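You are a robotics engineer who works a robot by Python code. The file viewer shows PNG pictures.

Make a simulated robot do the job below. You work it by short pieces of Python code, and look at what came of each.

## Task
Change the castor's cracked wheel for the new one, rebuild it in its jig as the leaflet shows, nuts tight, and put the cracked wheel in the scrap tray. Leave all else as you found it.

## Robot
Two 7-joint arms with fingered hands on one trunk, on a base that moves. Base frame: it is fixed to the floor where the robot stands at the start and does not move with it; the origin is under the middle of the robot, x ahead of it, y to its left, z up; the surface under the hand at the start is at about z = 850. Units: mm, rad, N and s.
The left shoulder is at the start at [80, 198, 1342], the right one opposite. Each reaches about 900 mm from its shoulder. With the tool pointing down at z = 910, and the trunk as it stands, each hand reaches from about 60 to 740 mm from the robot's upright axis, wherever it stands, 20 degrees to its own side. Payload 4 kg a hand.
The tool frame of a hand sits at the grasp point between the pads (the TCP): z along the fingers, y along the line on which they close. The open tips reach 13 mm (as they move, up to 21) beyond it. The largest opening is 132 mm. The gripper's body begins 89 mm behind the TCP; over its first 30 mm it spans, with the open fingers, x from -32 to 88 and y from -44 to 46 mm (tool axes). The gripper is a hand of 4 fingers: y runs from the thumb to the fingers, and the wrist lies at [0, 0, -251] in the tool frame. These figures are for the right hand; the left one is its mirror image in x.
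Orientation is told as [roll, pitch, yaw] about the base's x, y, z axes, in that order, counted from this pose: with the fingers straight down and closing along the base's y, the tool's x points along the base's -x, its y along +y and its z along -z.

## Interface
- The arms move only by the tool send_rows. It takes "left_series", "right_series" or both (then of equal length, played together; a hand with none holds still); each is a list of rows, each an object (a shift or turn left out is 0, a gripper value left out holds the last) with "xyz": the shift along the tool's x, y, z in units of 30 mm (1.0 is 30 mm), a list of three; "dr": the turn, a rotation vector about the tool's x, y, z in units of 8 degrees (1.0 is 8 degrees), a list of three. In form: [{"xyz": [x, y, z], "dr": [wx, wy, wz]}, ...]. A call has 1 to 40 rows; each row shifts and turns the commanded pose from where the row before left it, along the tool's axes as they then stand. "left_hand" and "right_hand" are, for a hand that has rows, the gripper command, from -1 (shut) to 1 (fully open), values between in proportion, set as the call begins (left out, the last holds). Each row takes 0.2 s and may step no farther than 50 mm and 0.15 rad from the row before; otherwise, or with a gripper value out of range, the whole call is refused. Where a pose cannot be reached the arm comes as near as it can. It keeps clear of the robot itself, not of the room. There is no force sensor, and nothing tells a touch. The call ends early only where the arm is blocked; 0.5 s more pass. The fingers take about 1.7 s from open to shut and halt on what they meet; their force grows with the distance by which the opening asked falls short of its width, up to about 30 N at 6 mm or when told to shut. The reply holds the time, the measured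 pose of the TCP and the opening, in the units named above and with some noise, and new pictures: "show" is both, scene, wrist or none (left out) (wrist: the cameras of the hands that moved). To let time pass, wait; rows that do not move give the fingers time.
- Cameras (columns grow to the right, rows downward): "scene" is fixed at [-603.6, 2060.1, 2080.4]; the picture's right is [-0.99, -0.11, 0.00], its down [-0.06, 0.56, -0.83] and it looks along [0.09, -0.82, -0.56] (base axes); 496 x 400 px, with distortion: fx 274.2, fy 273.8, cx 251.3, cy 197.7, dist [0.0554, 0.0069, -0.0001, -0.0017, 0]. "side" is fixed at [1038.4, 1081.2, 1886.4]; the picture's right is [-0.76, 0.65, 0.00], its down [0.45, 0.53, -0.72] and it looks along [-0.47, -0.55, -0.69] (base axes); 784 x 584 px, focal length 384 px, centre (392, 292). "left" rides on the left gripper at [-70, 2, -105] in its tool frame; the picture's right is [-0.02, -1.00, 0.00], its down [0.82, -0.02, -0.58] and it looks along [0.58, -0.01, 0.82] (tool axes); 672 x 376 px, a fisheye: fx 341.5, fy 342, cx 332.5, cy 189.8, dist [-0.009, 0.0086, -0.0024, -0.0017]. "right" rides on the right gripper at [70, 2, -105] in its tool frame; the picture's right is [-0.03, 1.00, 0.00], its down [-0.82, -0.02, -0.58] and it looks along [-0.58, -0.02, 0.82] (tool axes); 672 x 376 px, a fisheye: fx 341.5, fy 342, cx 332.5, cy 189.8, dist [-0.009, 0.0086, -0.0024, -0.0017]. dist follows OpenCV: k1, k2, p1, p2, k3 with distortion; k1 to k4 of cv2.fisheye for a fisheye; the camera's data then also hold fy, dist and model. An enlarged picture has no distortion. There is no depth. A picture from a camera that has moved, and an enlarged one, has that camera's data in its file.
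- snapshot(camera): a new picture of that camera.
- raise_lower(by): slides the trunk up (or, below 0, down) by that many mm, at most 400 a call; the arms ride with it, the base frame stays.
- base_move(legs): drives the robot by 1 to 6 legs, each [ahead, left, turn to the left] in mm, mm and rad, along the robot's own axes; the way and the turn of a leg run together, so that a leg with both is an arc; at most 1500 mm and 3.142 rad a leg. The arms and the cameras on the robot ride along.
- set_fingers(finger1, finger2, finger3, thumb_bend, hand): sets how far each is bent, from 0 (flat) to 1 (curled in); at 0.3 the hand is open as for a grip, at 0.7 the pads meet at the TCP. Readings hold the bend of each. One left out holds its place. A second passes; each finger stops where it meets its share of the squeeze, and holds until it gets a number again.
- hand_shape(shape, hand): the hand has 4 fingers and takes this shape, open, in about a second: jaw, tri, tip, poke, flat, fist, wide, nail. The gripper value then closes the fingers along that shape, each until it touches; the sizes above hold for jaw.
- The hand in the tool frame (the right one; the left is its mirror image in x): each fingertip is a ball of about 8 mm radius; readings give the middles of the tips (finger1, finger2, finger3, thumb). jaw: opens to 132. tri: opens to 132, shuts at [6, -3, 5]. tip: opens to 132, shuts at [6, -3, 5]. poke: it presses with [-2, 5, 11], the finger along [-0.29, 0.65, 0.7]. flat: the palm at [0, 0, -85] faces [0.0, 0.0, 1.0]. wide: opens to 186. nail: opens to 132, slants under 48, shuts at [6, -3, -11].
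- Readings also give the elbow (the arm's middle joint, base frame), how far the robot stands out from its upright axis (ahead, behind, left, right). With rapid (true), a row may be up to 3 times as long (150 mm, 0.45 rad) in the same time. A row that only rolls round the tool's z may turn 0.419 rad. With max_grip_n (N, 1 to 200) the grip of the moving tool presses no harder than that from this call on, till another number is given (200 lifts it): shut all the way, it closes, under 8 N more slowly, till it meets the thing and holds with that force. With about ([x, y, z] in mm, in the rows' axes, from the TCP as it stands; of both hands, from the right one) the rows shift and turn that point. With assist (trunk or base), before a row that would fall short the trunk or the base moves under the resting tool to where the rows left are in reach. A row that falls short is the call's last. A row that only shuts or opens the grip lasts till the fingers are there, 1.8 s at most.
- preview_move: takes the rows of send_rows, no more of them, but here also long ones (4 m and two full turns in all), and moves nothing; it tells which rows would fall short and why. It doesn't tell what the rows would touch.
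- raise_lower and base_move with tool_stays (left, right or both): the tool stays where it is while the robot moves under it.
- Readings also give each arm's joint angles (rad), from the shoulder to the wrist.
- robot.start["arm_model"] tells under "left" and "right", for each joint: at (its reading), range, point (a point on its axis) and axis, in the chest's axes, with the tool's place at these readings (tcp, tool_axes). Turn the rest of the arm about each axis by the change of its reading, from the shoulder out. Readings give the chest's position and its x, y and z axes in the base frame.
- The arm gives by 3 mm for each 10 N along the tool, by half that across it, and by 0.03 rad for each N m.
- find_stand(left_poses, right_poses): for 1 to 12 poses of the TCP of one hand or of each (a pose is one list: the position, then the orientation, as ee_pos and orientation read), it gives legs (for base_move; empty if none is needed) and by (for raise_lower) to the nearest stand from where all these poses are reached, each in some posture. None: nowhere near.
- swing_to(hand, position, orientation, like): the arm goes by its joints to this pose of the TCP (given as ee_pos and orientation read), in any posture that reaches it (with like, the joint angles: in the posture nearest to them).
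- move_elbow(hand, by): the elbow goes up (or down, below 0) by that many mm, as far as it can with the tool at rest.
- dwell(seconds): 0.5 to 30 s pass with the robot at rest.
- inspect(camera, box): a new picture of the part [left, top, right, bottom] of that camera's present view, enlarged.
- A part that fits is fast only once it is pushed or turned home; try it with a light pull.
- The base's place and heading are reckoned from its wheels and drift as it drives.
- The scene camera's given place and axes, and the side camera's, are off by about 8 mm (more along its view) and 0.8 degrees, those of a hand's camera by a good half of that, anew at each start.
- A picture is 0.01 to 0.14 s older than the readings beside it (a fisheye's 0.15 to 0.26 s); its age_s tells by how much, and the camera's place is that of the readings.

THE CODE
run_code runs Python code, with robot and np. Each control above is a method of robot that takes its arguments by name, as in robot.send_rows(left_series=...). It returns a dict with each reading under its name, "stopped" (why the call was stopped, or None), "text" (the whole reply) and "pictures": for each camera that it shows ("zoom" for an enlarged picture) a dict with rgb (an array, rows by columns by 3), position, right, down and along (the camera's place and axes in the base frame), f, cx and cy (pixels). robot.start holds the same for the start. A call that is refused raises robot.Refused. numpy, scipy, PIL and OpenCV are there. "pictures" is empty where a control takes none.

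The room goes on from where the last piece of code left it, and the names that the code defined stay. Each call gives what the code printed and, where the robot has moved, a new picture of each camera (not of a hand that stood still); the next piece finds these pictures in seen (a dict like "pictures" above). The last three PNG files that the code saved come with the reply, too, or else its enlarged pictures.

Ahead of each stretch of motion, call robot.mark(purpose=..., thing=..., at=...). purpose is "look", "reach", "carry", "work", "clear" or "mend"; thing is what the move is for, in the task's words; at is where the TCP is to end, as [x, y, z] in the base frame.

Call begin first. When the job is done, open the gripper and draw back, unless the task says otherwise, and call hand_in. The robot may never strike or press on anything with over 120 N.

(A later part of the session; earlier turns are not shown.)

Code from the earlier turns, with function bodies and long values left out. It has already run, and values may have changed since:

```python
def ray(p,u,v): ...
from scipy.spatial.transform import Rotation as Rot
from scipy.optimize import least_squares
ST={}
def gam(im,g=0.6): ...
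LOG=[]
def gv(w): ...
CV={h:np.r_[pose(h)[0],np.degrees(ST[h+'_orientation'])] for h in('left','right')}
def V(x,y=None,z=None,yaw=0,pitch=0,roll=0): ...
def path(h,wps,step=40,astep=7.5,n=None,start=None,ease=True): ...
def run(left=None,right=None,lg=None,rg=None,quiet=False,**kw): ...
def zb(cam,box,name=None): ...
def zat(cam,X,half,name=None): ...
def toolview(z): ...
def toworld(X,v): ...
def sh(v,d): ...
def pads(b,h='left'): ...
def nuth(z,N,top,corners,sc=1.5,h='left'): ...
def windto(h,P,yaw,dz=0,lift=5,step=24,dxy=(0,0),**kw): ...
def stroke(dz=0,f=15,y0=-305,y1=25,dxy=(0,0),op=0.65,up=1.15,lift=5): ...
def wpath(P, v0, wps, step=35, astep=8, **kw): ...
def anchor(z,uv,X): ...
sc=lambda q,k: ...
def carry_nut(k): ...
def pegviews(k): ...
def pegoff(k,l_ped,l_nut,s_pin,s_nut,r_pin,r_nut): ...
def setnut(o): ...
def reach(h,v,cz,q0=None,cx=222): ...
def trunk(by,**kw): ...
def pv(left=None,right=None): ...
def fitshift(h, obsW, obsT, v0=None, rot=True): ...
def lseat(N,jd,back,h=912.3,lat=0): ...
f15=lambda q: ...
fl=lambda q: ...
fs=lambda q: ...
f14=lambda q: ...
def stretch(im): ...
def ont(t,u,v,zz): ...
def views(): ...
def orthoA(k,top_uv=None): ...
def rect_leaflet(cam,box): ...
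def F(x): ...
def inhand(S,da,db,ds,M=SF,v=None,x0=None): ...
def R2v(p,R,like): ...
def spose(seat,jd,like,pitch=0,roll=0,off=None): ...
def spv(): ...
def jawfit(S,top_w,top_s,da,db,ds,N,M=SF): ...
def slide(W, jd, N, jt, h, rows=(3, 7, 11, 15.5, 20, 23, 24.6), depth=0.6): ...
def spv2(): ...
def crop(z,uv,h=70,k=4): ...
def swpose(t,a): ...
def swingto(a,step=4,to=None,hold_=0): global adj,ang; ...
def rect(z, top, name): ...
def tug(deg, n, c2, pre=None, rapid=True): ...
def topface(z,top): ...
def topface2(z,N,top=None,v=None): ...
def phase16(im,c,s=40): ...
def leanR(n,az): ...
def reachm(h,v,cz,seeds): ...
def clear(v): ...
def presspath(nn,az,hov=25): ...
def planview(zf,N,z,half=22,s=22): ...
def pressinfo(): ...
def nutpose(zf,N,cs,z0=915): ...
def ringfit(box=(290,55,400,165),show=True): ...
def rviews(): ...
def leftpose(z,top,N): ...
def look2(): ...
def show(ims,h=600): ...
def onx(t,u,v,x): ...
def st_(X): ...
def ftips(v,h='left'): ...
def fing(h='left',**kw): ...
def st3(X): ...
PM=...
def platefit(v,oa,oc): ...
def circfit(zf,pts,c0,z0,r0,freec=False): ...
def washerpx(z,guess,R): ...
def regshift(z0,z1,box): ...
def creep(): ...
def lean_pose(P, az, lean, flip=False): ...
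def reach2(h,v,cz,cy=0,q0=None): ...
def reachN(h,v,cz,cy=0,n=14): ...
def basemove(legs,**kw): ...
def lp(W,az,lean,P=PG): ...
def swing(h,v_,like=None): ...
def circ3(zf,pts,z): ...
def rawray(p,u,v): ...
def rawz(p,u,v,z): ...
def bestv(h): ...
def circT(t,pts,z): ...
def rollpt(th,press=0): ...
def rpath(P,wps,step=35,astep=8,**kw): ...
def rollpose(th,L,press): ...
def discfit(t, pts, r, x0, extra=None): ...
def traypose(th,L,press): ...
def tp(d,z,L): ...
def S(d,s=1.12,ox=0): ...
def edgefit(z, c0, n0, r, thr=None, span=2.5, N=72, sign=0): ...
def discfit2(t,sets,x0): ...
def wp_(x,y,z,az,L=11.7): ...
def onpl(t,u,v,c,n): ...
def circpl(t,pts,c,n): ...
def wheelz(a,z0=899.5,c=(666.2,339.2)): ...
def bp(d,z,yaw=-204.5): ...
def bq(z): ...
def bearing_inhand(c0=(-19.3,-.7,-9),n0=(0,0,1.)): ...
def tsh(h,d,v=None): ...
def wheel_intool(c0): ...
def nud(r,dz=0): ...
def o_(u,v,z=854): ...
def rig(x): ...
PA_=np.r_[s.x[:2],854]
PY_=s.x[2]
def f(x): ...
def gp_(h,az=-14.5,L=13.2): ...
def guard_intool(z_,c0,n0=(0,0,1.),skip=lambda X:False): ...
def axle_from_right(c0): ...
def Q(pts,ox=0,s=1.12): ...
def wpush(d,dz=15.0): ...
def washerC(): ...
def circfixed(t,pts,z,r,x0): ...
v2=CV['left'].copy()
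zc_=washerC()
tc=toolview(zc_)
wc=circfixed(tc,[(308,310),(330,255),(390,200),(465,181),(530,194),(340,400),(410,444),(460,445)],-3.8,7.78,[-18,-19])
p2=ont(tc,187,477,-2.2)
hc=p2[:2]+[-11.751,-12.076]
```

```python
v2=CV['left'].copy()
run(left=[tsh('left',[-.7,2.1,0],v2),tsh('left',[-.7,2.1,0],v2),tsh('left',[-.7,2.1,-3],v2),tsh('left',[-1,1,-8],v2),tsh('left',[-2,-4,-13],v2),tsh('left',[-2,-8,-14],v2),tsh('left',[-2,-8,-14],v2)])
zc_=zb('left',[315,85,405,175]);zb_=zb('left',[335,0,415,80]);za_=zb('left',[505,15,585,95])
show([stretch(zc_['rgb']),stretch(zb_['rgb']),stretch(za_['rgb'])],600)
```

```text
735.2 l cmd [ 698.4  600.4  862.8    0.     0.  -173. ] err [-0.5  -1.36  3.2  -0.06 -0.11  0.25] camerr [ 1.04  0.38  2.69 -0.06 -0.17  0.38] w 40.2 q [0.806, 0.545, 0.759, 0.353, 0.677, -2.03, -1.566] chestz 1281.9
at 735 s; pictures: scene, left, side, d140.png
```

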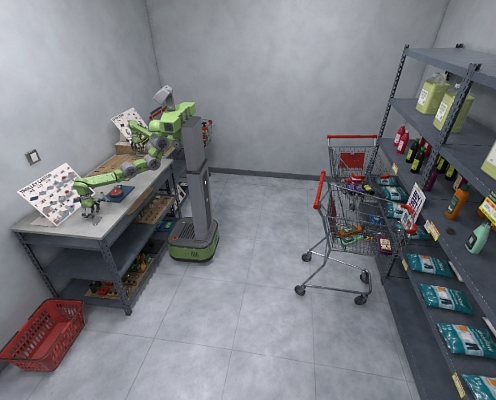

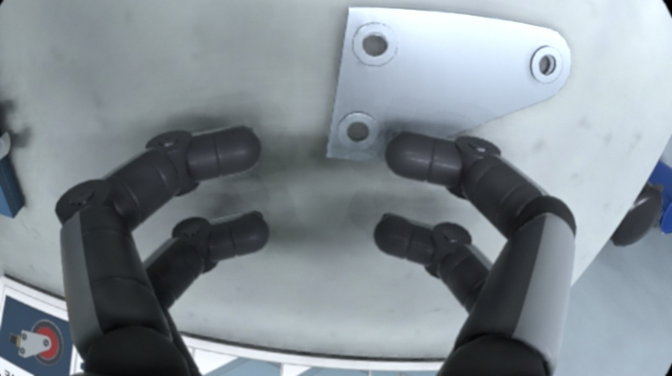

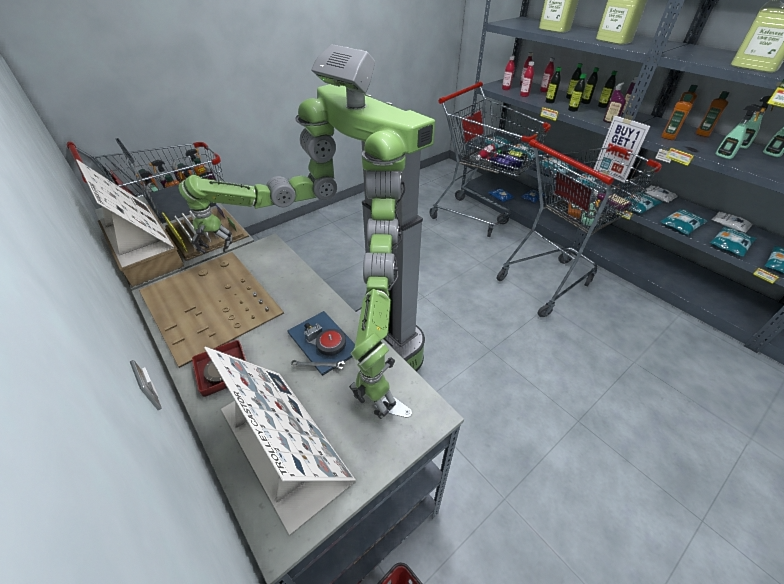

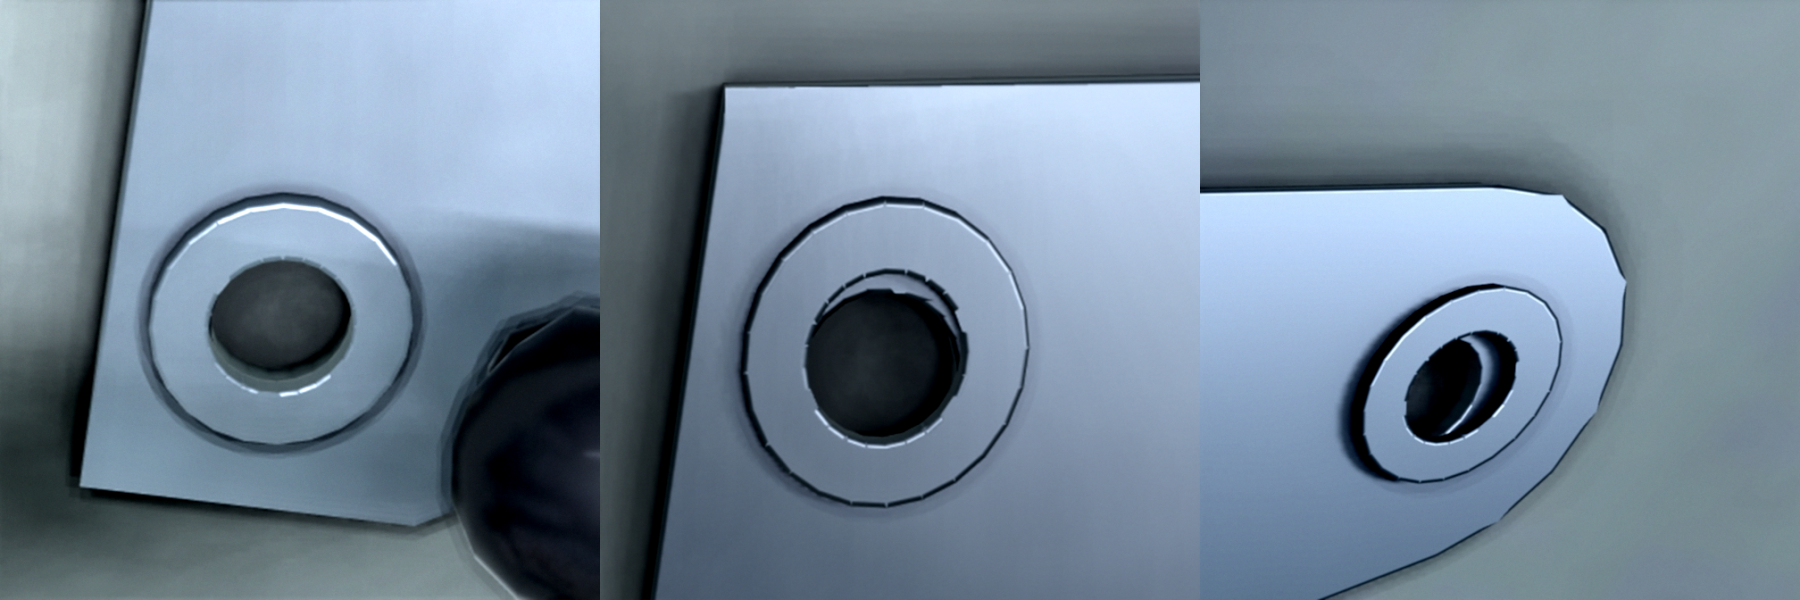

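```python
ta=toolview(za_);tb=toolview(zb_);tc=toolview(zc_)
for zp in (11,12,13):
    wa=circfixed(ta,Q([(1365,425),(1385,350),(1440,300),(1503,287),(1545,302),(1561,343),(1552,393),(1510,448),(1445,479),(1395,478)],1200),zp-1.6,7.85,[-52,-85]);ha=circfixed(ta,Q([(1455,337),(1475,345),(1481,375),(1470,408),(1447,433)],1200),zp,4.6,[-52,-85])
    wb=circfixed(tb,Q([(748,355),(1028,347),(886,203),(888,505)],600),zp-1.6,7.75,[-52,-15]);hb=circfixed(tb,Q([(820,315),(850,295),(885,289),(925,302),(952,335)],600),zp,4.45,[-52,-15])
    print(zp,wa,ha,ha-wa,wb,hb,hb-wb,np.linalg.norm(wa-wb))
zp=12.3
ha=circfixed(ta,Q([(1455,337),(1475,345),(1481,375),(1470,408),(1447,433)],1200),zp,4.6,[-52,-85])
uA=np.array([1.0,1.5,0]);uA/=np.linalg.norm(uA);TH=np.array([-18.5,-28.2,0]);v2=CV['left'].copy()
def apush(r,z): 
    v_=tsh('left',np.r_[ha,0]-uA*r-TH,v2);v_[2]=z;return v_
p=path('left',[apush(15,860),apush(14,852)],step=25)+[apush(13,849.3),apush(12.5,848.8),apush(12.5,848.8),apush(12.5,848.8)]
if pv(left=p):
    robot.mark(purpose='mend',thing='washer',at=[float(x) for x in apush(8.6,848.8)[:3]])
    run(left=p)
    za_=zb('left',[315,100,415,200]);show([stretch(za_['rgb'])],672)
```

```text
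11 [-51.14 -86.52] [-50.24 -84.79] [0.9  1.73] [-49.8  -17.39] [-48.69 -17.06] [1.11 0.33] 69.14298590601942
12 [-50.97 -87.25] [-50.07 -85.53] [0.9  1.72] [-49.61 -17.52] [-48.54 -17.19] [1.07 0.33] 69.7432613232275
13 [-50.8  -87.98] [-49.9  -86.27] [0.9  1.71] [-49.43 -17.65] [-48.38 -17.31] [1.05 0.34] 70.3433422578143
every row is in reach
737.1 l cmd [ 652.   663.1  848.8    0.     0.  -173. ] err [ 1.35 -1.71  4.1  -0.17  0.    0.37] camerr [ 1.6  -1.21  3.07 -0.07 -0.11  0.4 ] w 40.2 q [0.935, 0.693, 0.565, 0.33, 0.627, -1.932, -1.747] chestz 1281.9
at 737 s; pictures: scene, left, side, d141.png
```

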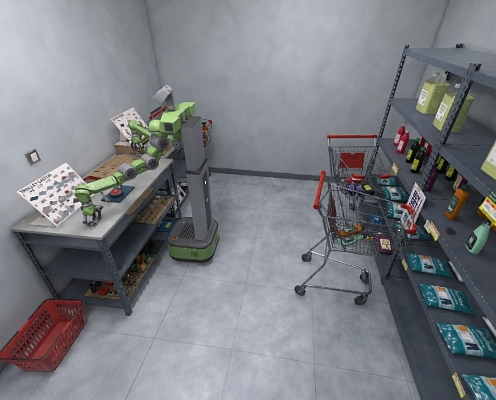

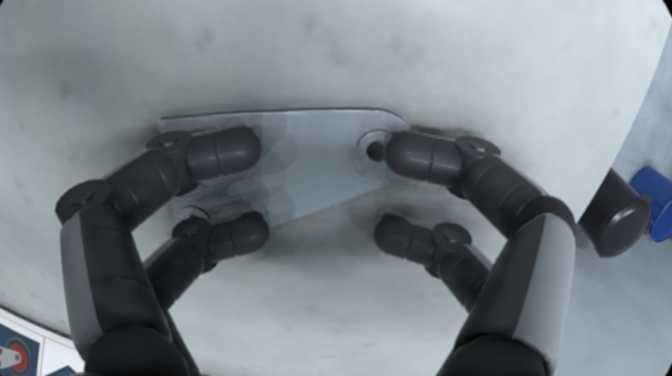

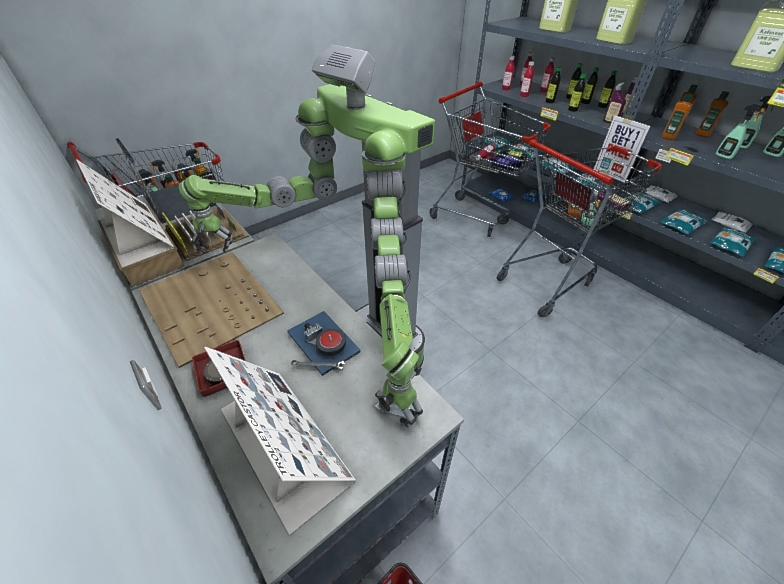

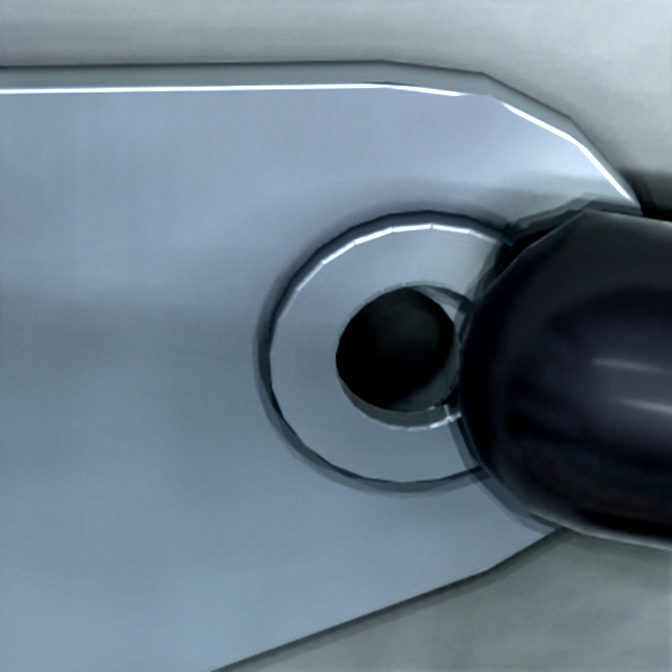

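```python
ta=toolview(za_)
for zp in (-2,-1,0):
    wa=circT(ta,[(270,355),(290,295),(345,245),(425,226),(490,239),(300,435),(370,480),(440,479)],zp-1.6);ha=circfixed(ta,[(415,289),(440,304),(456,328),(448,405),(420,411),(385,409)],zp,4.55,[-15,-19]);print(zp,wa,ha,ha-wa[0])
```

```text
-2 (array([-15.02, -19.74]), np.float64(7.8)) [-14.46 -17.83] [0.56 1.91]
-1 (array([-14.47, -19.9 ]), np.float64(7.87)) [-13.91 -18.04] [0.56 1.86]
0 (array([-13.92, -20.07]), np.float64(7.95)) [-13.35 -18.26] [0.57 1.81]
at 737 s; pictures: none, as the robot has not moved
```

```python
v2=CV['left'].copy()
run(left=[tsh('left',[.4,1.3,0],v2),tsh('left',[.8,2.6,0],v2),tsh('left',[.8,2.6,0],v2),tsh('left',[.8,2.6,0],v2)])
za_=zb('left',[315,100,415,200]);show([stretch(za_['rgb'])],672)
```

```text
738.2 l cmd [ 653.1  660.6  848.8    0.     0.  -173. ] err [-1.26 -1.33  1.4  -0.17 -0.11  0.25] camerr [ 1.05 -0.56  1.71 -0.16 -0.08  0.23] w 40.2 q [0.934, 0.674, 0.581, 0.337, 0.628, -1.937, -1.744] chestz 1281.9
at 738 s; pictures: scene, side, d142.png
```

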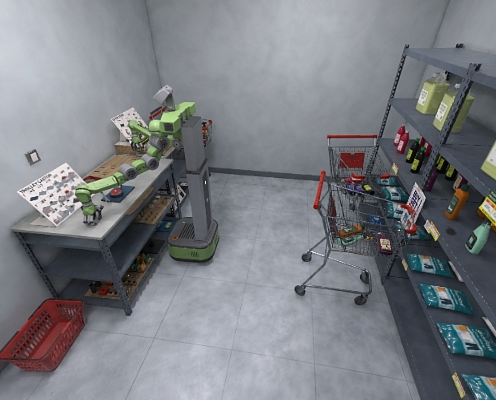

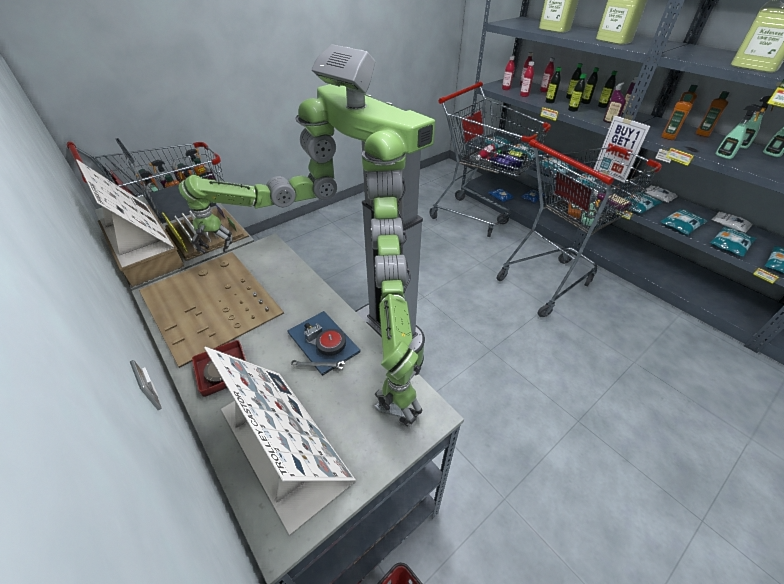

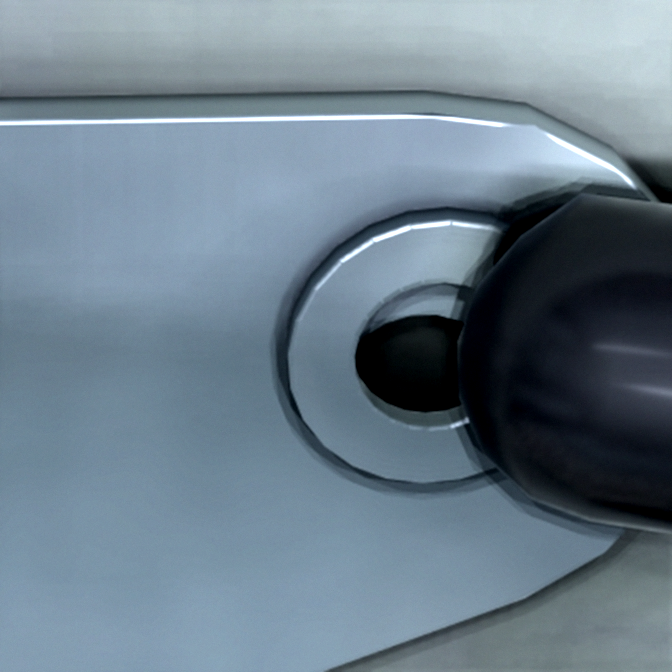

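```python
ta=toolview(za_);zp=-2.3
wa=circT(ta,[(289,355),(310,290),(365,243),(445,222),(498,229),(320,435),(390,480),(470,478)],zp-1.6);ha=circfixed(ta,[(370,334),(395,320),(425,315),(460,320)],zp,4.55,[-13,-19]);print(zp,wa,ha,ha-wa[0])
print(ont(ta,430,118,zp),ont(toolview(za_),524,598,zp),ST['left_fingertips'])
b=zb('left',[150,80,450,260]);show([stretch(b['rgb'])],672)
```

```text
-2.3 (array([-15.32, -20.84]), np.float64(7.91)) [-12.45 -20.48] [2.87 0.36]
[-28.102 -19.199  -2.3  ] [  1.317 -27.947  -2.3  ] [[-18.0, 27.6, -11.8], [17.6, 28.6, -11.3], [17.9, -28.4, -10.4], [-18.7, -28.1, -11.4]]
at 740 s; pictures: d143.png
```

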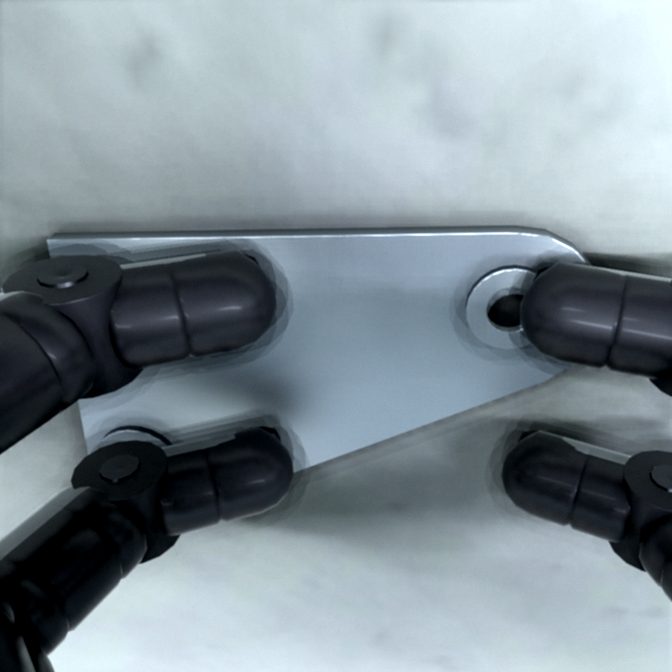

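```python
v2=CV['left'].copy()
run(left=[tsh('left',[1.4,.2,0],v2),tsh('left',[2.8,.4,0],v2),tsh('left',[2.8,.4,0],v2),tsh('left',[2.8,.4,0],v2),tsh('left',[2.8,.4,0],v2)])
za_=zb('left',[315,100,415,200]);show([stretch(za_['rgb'])],672)
```

```text
740.8 l cmd [ 655.9  660.6  848.8    0.     0.  -173. ] err [-1.09 -0.28  2.6  -0.23 -0.11  0.37] camerr [ 0.56 -1.01  1.29 -0.21 -0.26  0.35] w 40.2 q [0.929, 0.689, 0.567, 0.332, 0.623, -1.93, -1.742] chestz 1281.9
at 741 s; pictures: scene, left, side, d144.png
```

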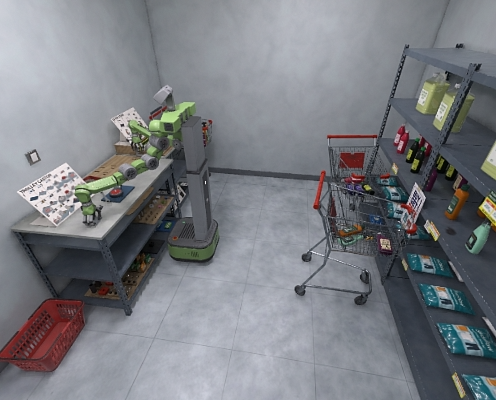

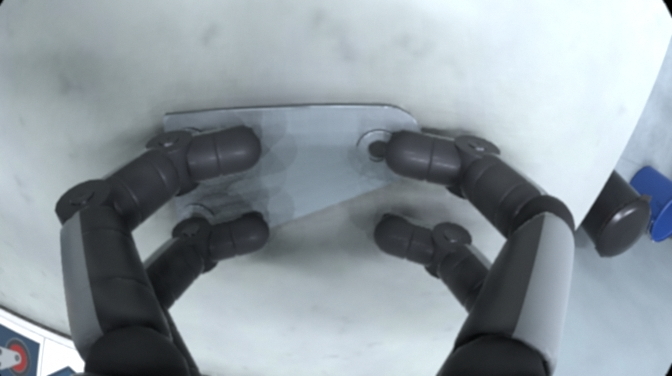

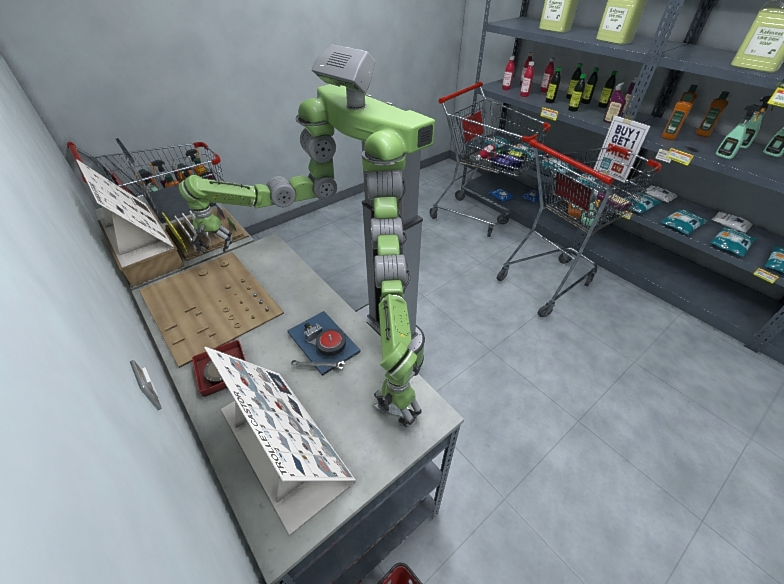

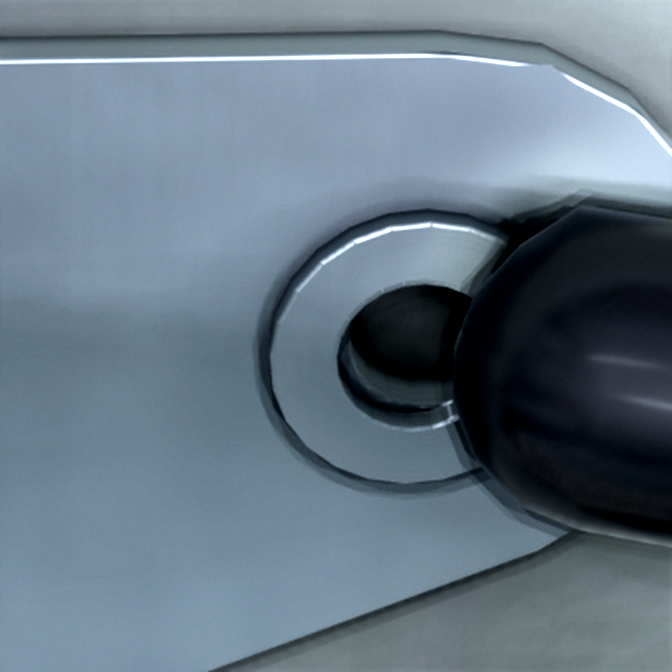

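```python
ta=toolview(za_);zp=-2.3
wa=circT(ta,[(271,355),(292,292),(347,244),(428,224),(495,238),(302,435),(372,480),(445,479)],zp-1.6)
e=ont(ta,445,56,zp);print(wa,e,'hole by edge',e[:2]+[15.65,-1.28],ont(ta,540,550,zp),circfixed(ta,[(352,362),(372,392),(400,404),(440,405)],zp,4.55,[-15,-19]))
```

```text
(array([-15.23, -19.82]), np.float64(7.84)) [-31.377 -19.582  -2.3  ] hole by edge [-15.727 -20.862] [ -2.072 -28.408  -2.3  ] [-15.85 -20.6 ]
at 741 s; pictures: none, as the robot has not moved
```

```python
v2=CV['left'].copy()
run(left=[tsh('left',[-.5,-1.1,0],v2)]*4)
za_=zb('left',[315,100,415,200]);show([stretch(za_['rgb'])],672)
```

```text
741.7 l cmd [ 655.3  661.6  848.8    0.     0.  -173. ] err [-2.46 -3.21  3.1  -0.17 -0.11  0.37] camerr [ 0.7  -0.43  2.56 -0.17 -0.2   0.32] w 40.1 q [0.93, 0.684, 0.571, 0.332, 0.625, -1.932, -1.744] chestz 1281.9
at 742 s; pictures: scene, side, d145.png
```

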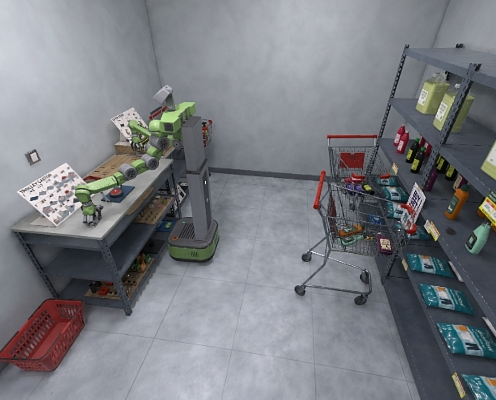

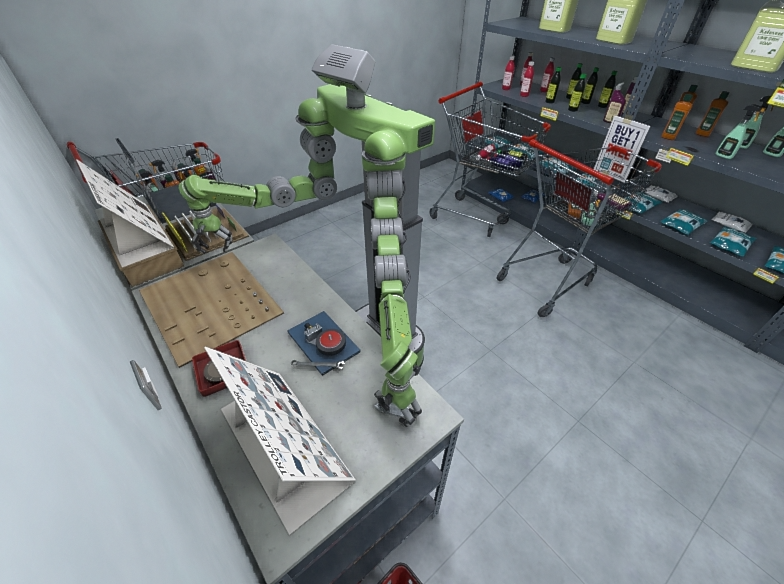

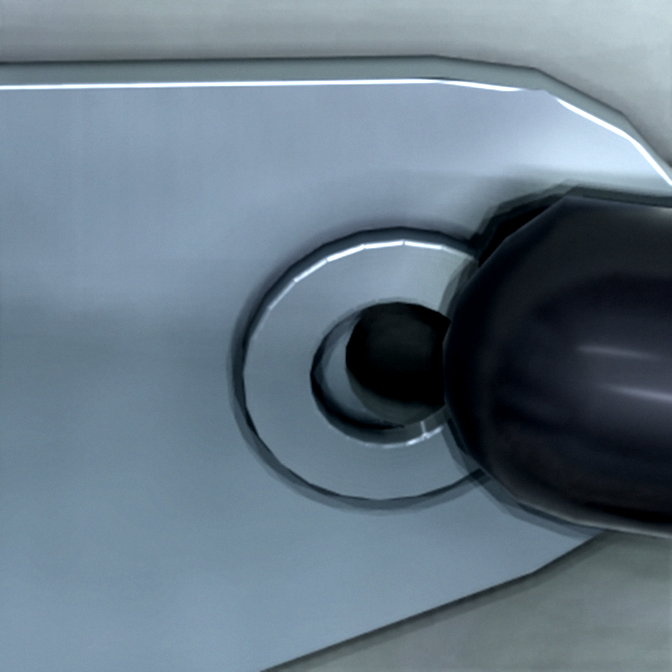

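```python
ta=toolview(za_);zp=-2.3
wa=circT(ta,[(245,372),(266,308),(322,261),(402,242),(468,255),(276,452),(346,496),(420,496)],zp-1.6);e=ont(ta,432,80,zp);ha=e[:2]+[15.65,-1.28];print(wa,ha,ha-wa[0],circfixed(ta,[(358,318),(346,355),(356,395),(390,420),(425,417)],zp,4.55,[-15,-19]))
v2=CV['left'].copy();F1=np.array([-18,27.8,0])
dd=np.r_[ha,0]+[0.2,14,0]-F1
p=[tsh('left',dd*f_+[0,0,-h_],v2) for f_,h_ in ((.1,2),(.4,3),(.75,2.5),(.95,1),(1,0),(1,0),(1,0),(1,0))]
run(left=p)
za_=zb('left',[230,100,330,200]);show([stretch(za_['rgb'])],672)
```

```text
(array([-14.15, -18.55]), np.float64(7.89)) [-14.462 -20.356] [-0.312 -1.806] [-14.88 -20.62]
743.4 l cmd [ 654.8  696.   848.8    0.     0.  -173. ] err [ 0.59 -0.26  4.   -0.17 -0.11  0.37] camerr [ 0.64  0.52  3.34 -0.07 -0.21  0.4 ] w 40.1 q [0.965, 0.991, 0.234, 0.262, 0.559, -1.791, -1.847] chestz 1281.9
at 743 s; pictures: scene, left, side, d146.png
```

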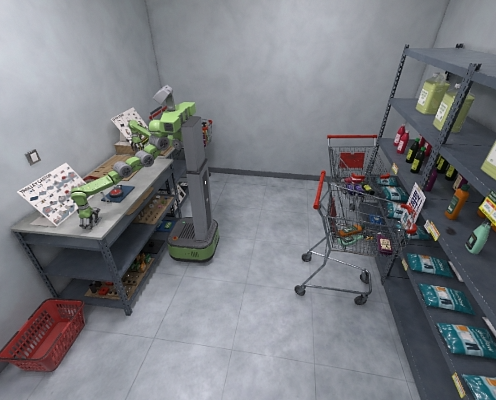

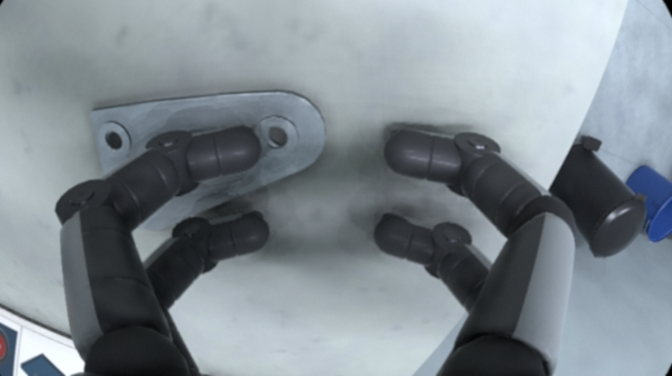

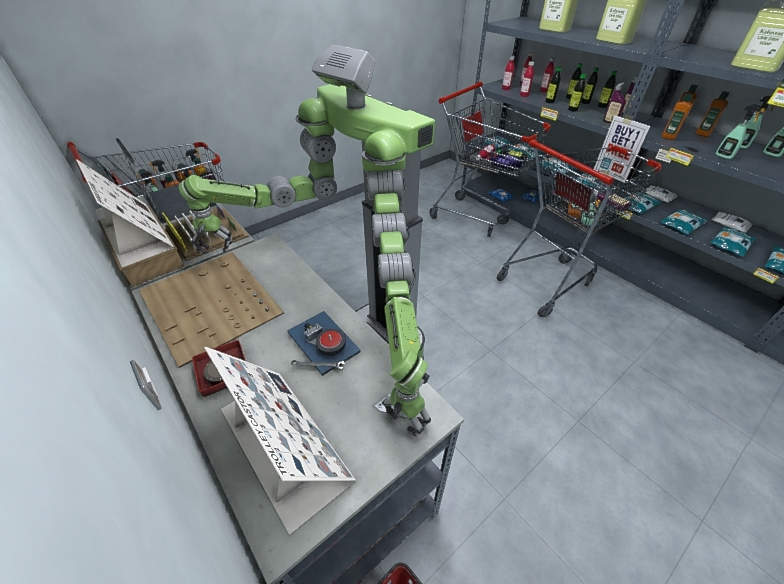

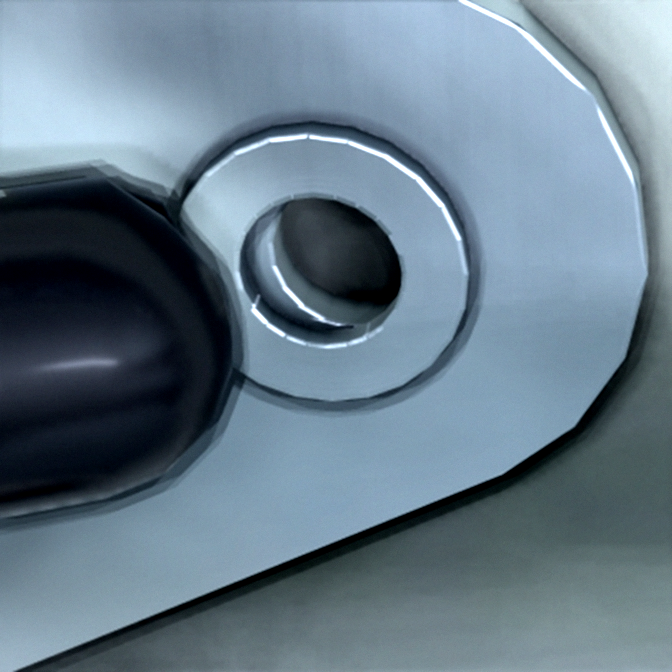

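```python
ta=toolview(za_);zp=-1.5
wa=circT(ta,[(190,198),(240,152),(310,136),(390,160),(445,213),(467,275),(447,340),(400,387),(330,401),(255,383)],zp-1.6);ha=circfixed(ta,[(283,206),(272,240),(277,275),(305,310),(350,326)],zp,4.55,[-20,13]);print(wa,ha,ha-wa[0],ST['left_fingertips'])
```

```text
(array([-18.93,  16.01]), np.float64(7.79)) [-19.44  14.26] [-0.51 -1.75] [[-18.0, 27.6, -11.8], [17.6, 28.6, -11.3], [17.9, -28.4, -10.4], [-19.1, -28.2, -10.8]]
at 743 s; pictures: none, as the robot has not moved
```

```python
v2=CV['left'].copy()
run(left=[tsh('left',[-.1,-1.5,.7],v2),tsh('left',[-.3,-3.5,.7],v2)]+[tsh('left',[-.3,-3.5,.7],v2)]*4)
za_=zb('left',[230,100,330,200]);show([stretch(za_['rgb'])],672)
```

```text
744.7 l cmd [ 654.1  699.4  848.1    0.     0.  -173. ] err [-2.18 -0.9   3.1  -0.17 -0.11  0.37] camerr [-0.26 -1.05  3.28 -0.18 -0.1   0.44] w 40.1 q [0.97, 1.021, 0.195, 0.267, 0.555, -1.784, -1.854] chestz 1280.7
at 745 s; pictures: scene, left, side, d147.png
```

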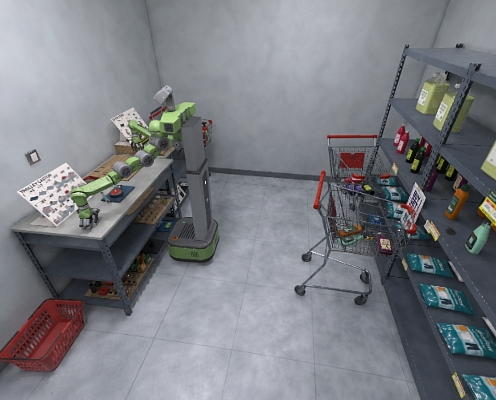

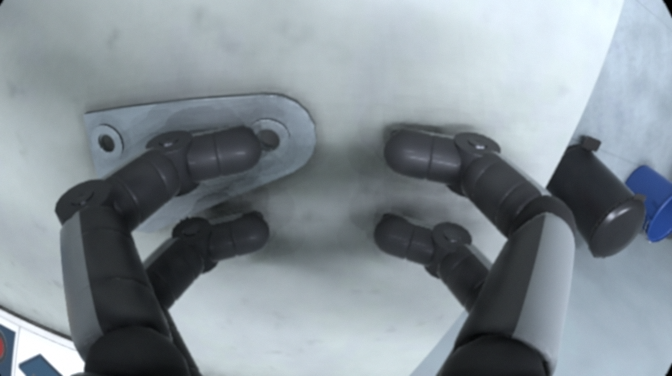

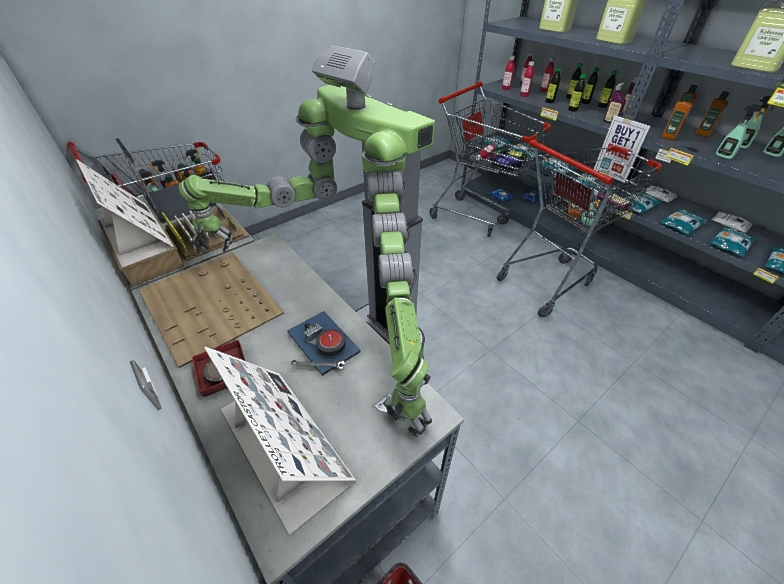

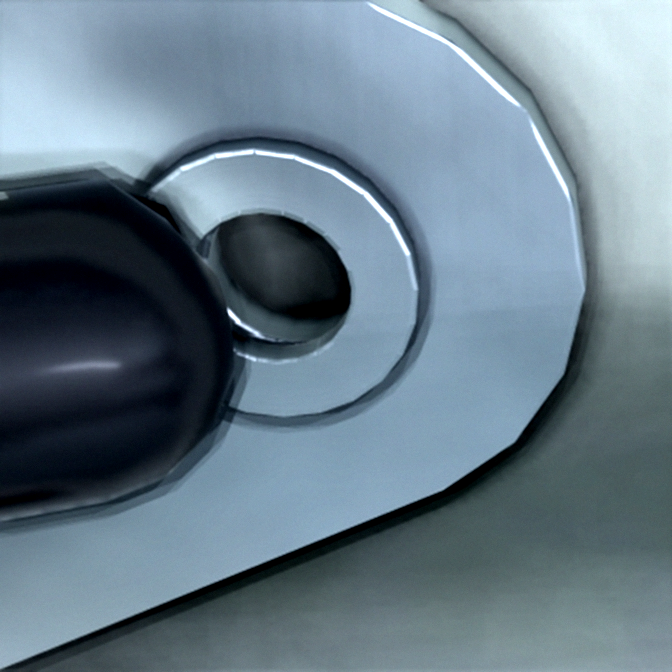

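```python
ta=toolview(za_);zp=-2.3
wa=circT(ta,[(155,189),(185,168),(255,152),(335,175),(393,228),(415,290),(395,355),(348,402),(278,416),(232,408)],zp-1.6);ha=circfixed(ta,[(215,232),(210,256),(232,315),(262,335),(295,342)],zp,4.55,[-20,17]);print(wa,ha,ha-wa[0])
```

```text
(array([-18.38,  18.7 ]), np.float64(7.77)) [-18.81  17.49] [-0.43 -1.21]
at 745 s; pictures: none, as the robot has not moved
```

```python
v2=CV['left'].copy()
run(left=[tsh('left',[-.3,-1.1,0],v2)]*4)
za_=zb('left',[230,100,330,200]);show([stretch(za_['rgb'])],672)
```

```text
746.4 l cmd [ 653.7  700.5  848.1    0.     0.  -173. ] err [-1.85 -0.86  4.6  -0.06 -0.11  0.37] camerr [-0.43  0.09  4.01 -0.08 -0.16  0.52] w 39.8 q [0.972, 1.035, 0.178, 0.264, 0.552, -1.778, -1.857] chestz 1280.7
at 746 s; pictures: scene, side, d148.png
```

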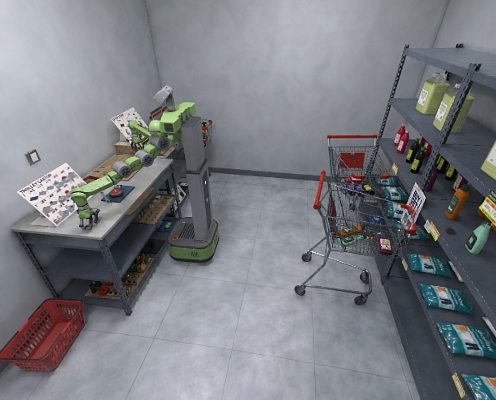

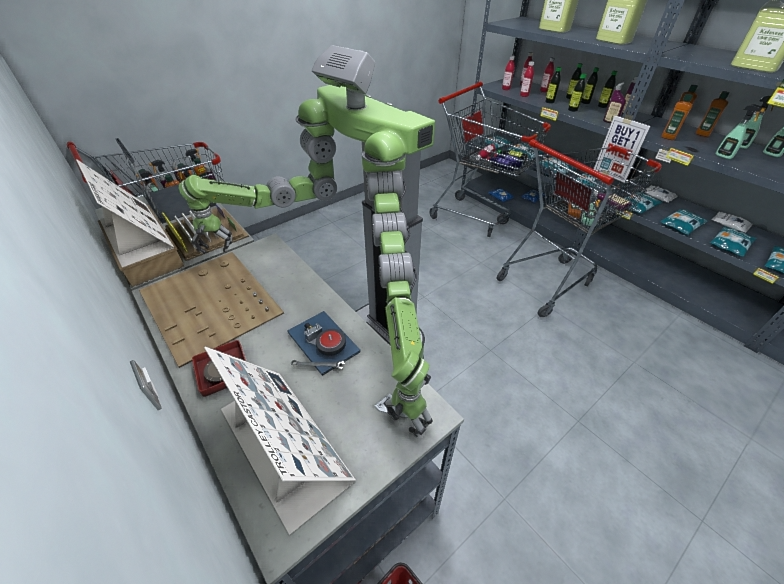

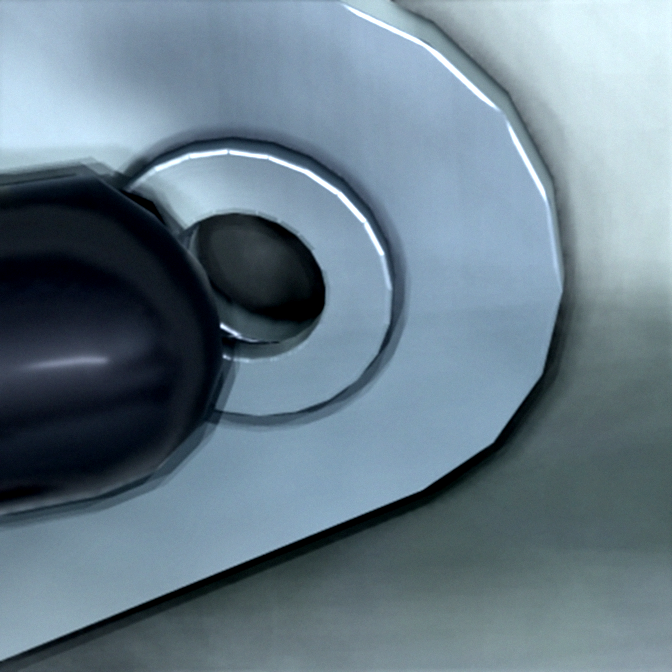

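```python
v2=CV['left'].copy()
run(left=[tsh('left',[-.3,-1.3,0],v2)]*4)
za_=zb('left',[230,100,330,200]);show([stretch(za_['rgb'])],672)
```

```text
747.3 l cmd [ 653.2  701.7  848.1    0.     0.  -173. ] err [-1.2  -0.41  3.4  -0.06 -0.11  0.37] camerr [ 1.62 -0.8   3.58 -0.02 -0.18  0.42] w 39.8 q [0.974, 1.058, 0.15, 0.262, 0.548, -1.768, -1.862] chestz 1280.7
at 748 s; pictures: scene, side, d149.png
```

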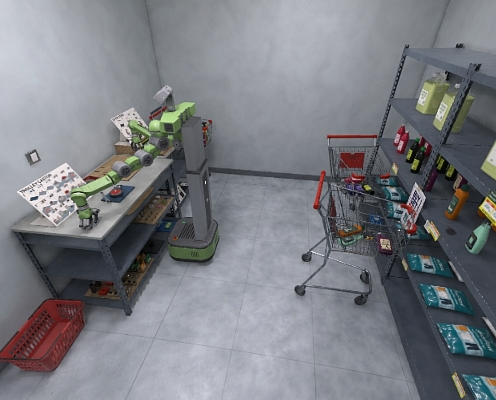

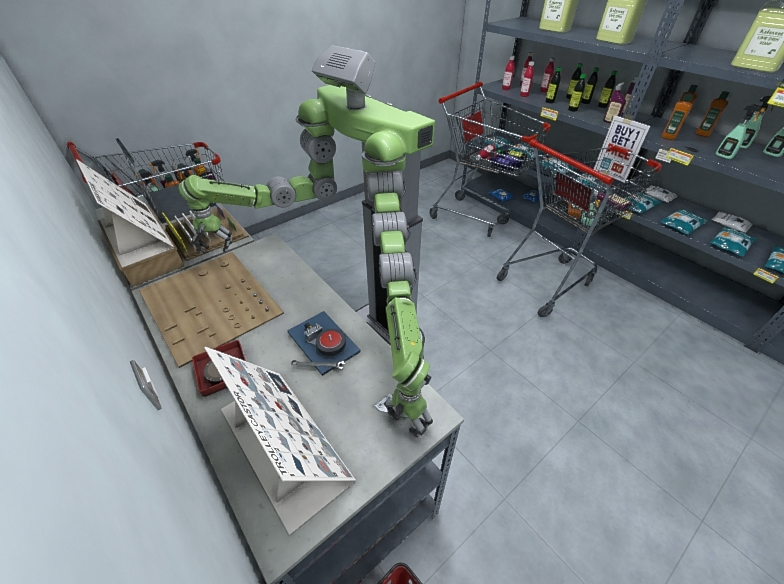

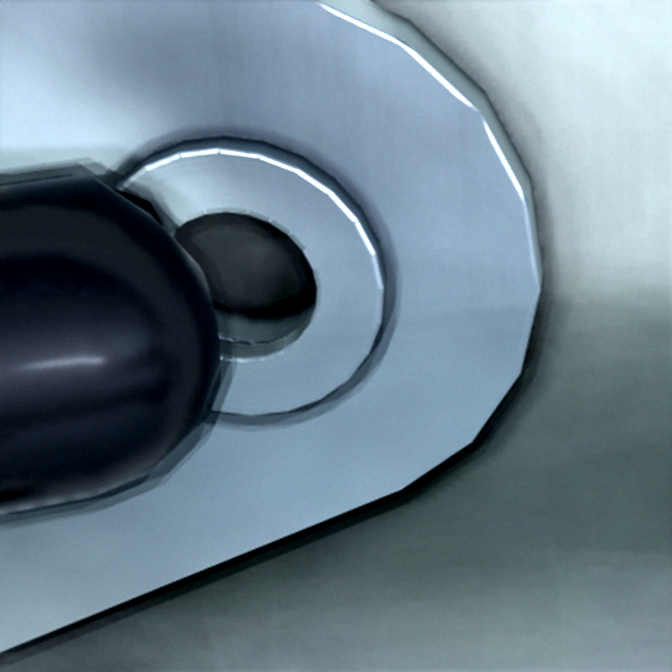

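```python
v2=CV['left'].copy()
es=np.array([np.cos(PY_),np.sin(PY_),0])
hA=toworld([-18.8,19.9,0],v2);print(hA,PA_)
GPc=np.r_[hA[:2]+es[:2]*36,0]
def gpl(z,d=(0,0,0)): return V(GPc+[0,0,z]+d,yaw=np.degrees(PY_)-180)
run(left=[sh(v2,[0,0,3]),sh(v2,[0,0,10])],quiet=True)
p=path('left',[V(GPc+[2,18,872],yaw=-205),gpl(866)],astep=8.3)
robot.mark(purpose='reach',thing='upper plate',at=[float(x) for x in gpl(846)[:3]])
run(left=p+[p[-1]]*3,lg=gv(53))
print(ST['left_fingertips'])
b=zb('left',[190,0,460,270]);a=zat('side',[660,640,860],70)
show([stretch(b['rgb']),gam(a['rgb'],1.0)],672)
```

```text
[636.962 679.668 848.1  ] [635.814 679.825 854.   ]
754.9 l cmd [ 649.9  646.1  866.     0.     0.  -249. ] err [-1.19 -4.17  2.8   0.06  0.    0.33] camerr [ 2.15 -2.78  1.91  0.02 -0.16  0.51] w 52.7 q [0.922, 0.578, 0.583, 0.581, 0.754, -2.162, -2.93] chestz 1280.0
[[-17.7, 34.2, -7.2], [18.5, 33.6, -7.4], [17.8, -34.2, -7.1], [-18.4, -36.1, -7.2]]
at 755 s; pictures: scene, left, side, d150.png
```

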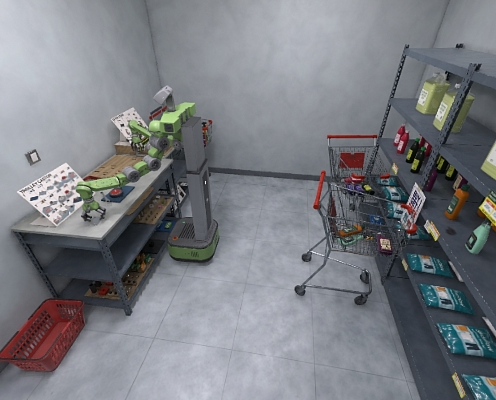

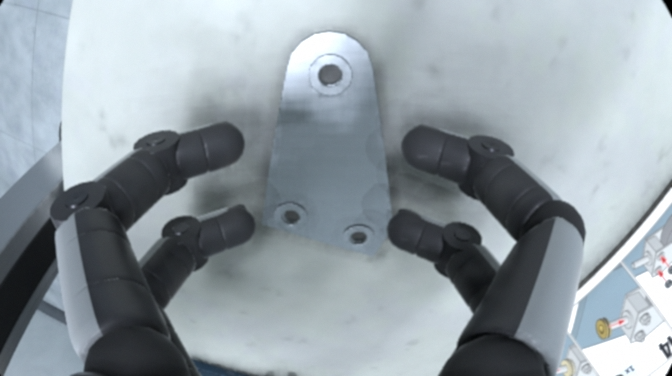

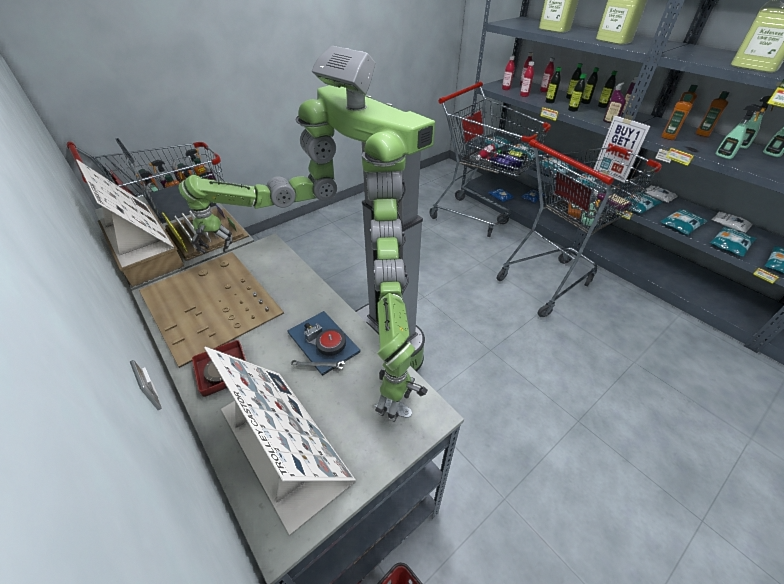

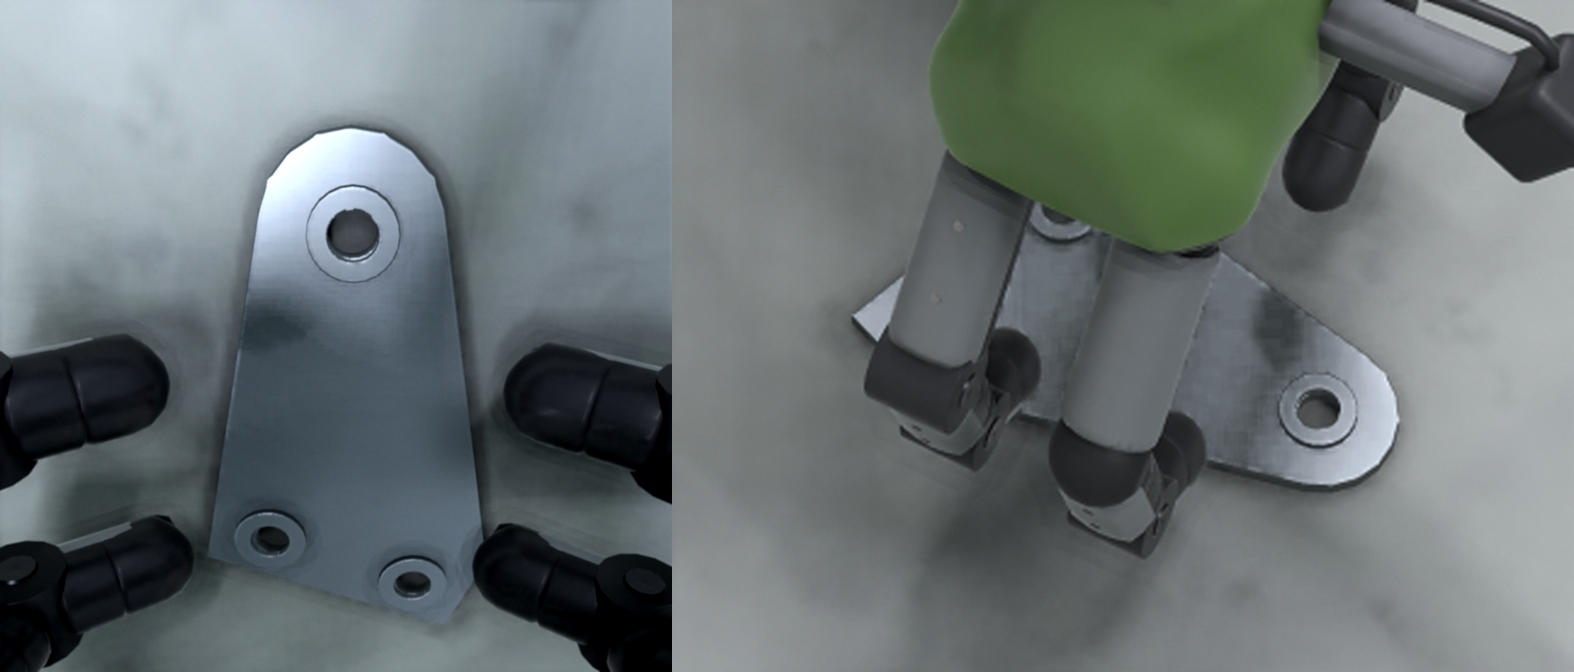

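```python
PMW=dict(PM);PMW.update({'A':np.array([0,0,1.6]),'B':np.array([67.6-.4,-15.2-1.0,1.6]),'C':np.array([79.3,16.5,1.6])})
def plate_intool(obs,x0):
    # plate frame (s,t,up) -> tool frame; returns origin (hole A, top), R
    def Rm(x): return Rot.from_euler('xyz',x[3:],degrees=True).as_matrix()@np.diag([1,-1,-1.])
    def f(x):
        E=[]
        for t,d in obs:
            for k_,uv in d.items():
                X=x[:3]+Rm(x)@PMW[k_];E+=list(np.cross(X-t['position'],ray(t,*uv)))
        return E
    s=least_squares(f,x0,loss='soft_l1',f_scale=.3);print('plate in tool',s.x.round(2),'res',np.abs(s.fun).max().round(2));return s.x,Rm(s.x)
t=toolview(b)
xp,Rp=plate_intool([(t,{'A':(353,233),'B':(270,537),'C':(412,581),'p1':(208,558),'p2':(443,623),'t0':(352,127),'tl':(317,133),'tr':(387,134),'l2':(267,181),'r2':(435,176)})],np.array([-36,0,14,0,0,0.]))
print(LOG[-1][-600:])
```

```text
plate in tool [-37.22  -1.72  15.46  -1.16  -0.1    0.16] res 0.6
t_grip_width: 61.3
right_shape: nail
right_bend: [0.52, 0.52, 0.52, 0.4]
right_fingertips: [[18.5, 38.4, -1.6], [-18.0, 38.7, -2.0], [-18.1, -39.2, -2.0], [18.8, -39.2, -1.5]]
right_joint angles: [0.223, 0.038, 1.398, 0.552, 1.119, -2.573, 1.452]
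right_elbow: [473.3, -241.8, 1125.2]
left joints allow a turn about the tool's z of: [0.175, -6.109]
trunk travel left (down, up): [-690.0, 150.0]
robot x, y, heading: [223.8, -7.2, -0.011]
stands out: [628.0, 275.0, 741.0, 362.0]
chest position: [224.4, -4.6, 1280.0]
chest axes: [[1.0, -0.0042, -0.0024], [0.0042, 1.0, -0.0011], [0.0024, 0.0011, 1.0]]
at 755 s; pictures: none, as the robot has not moved
```

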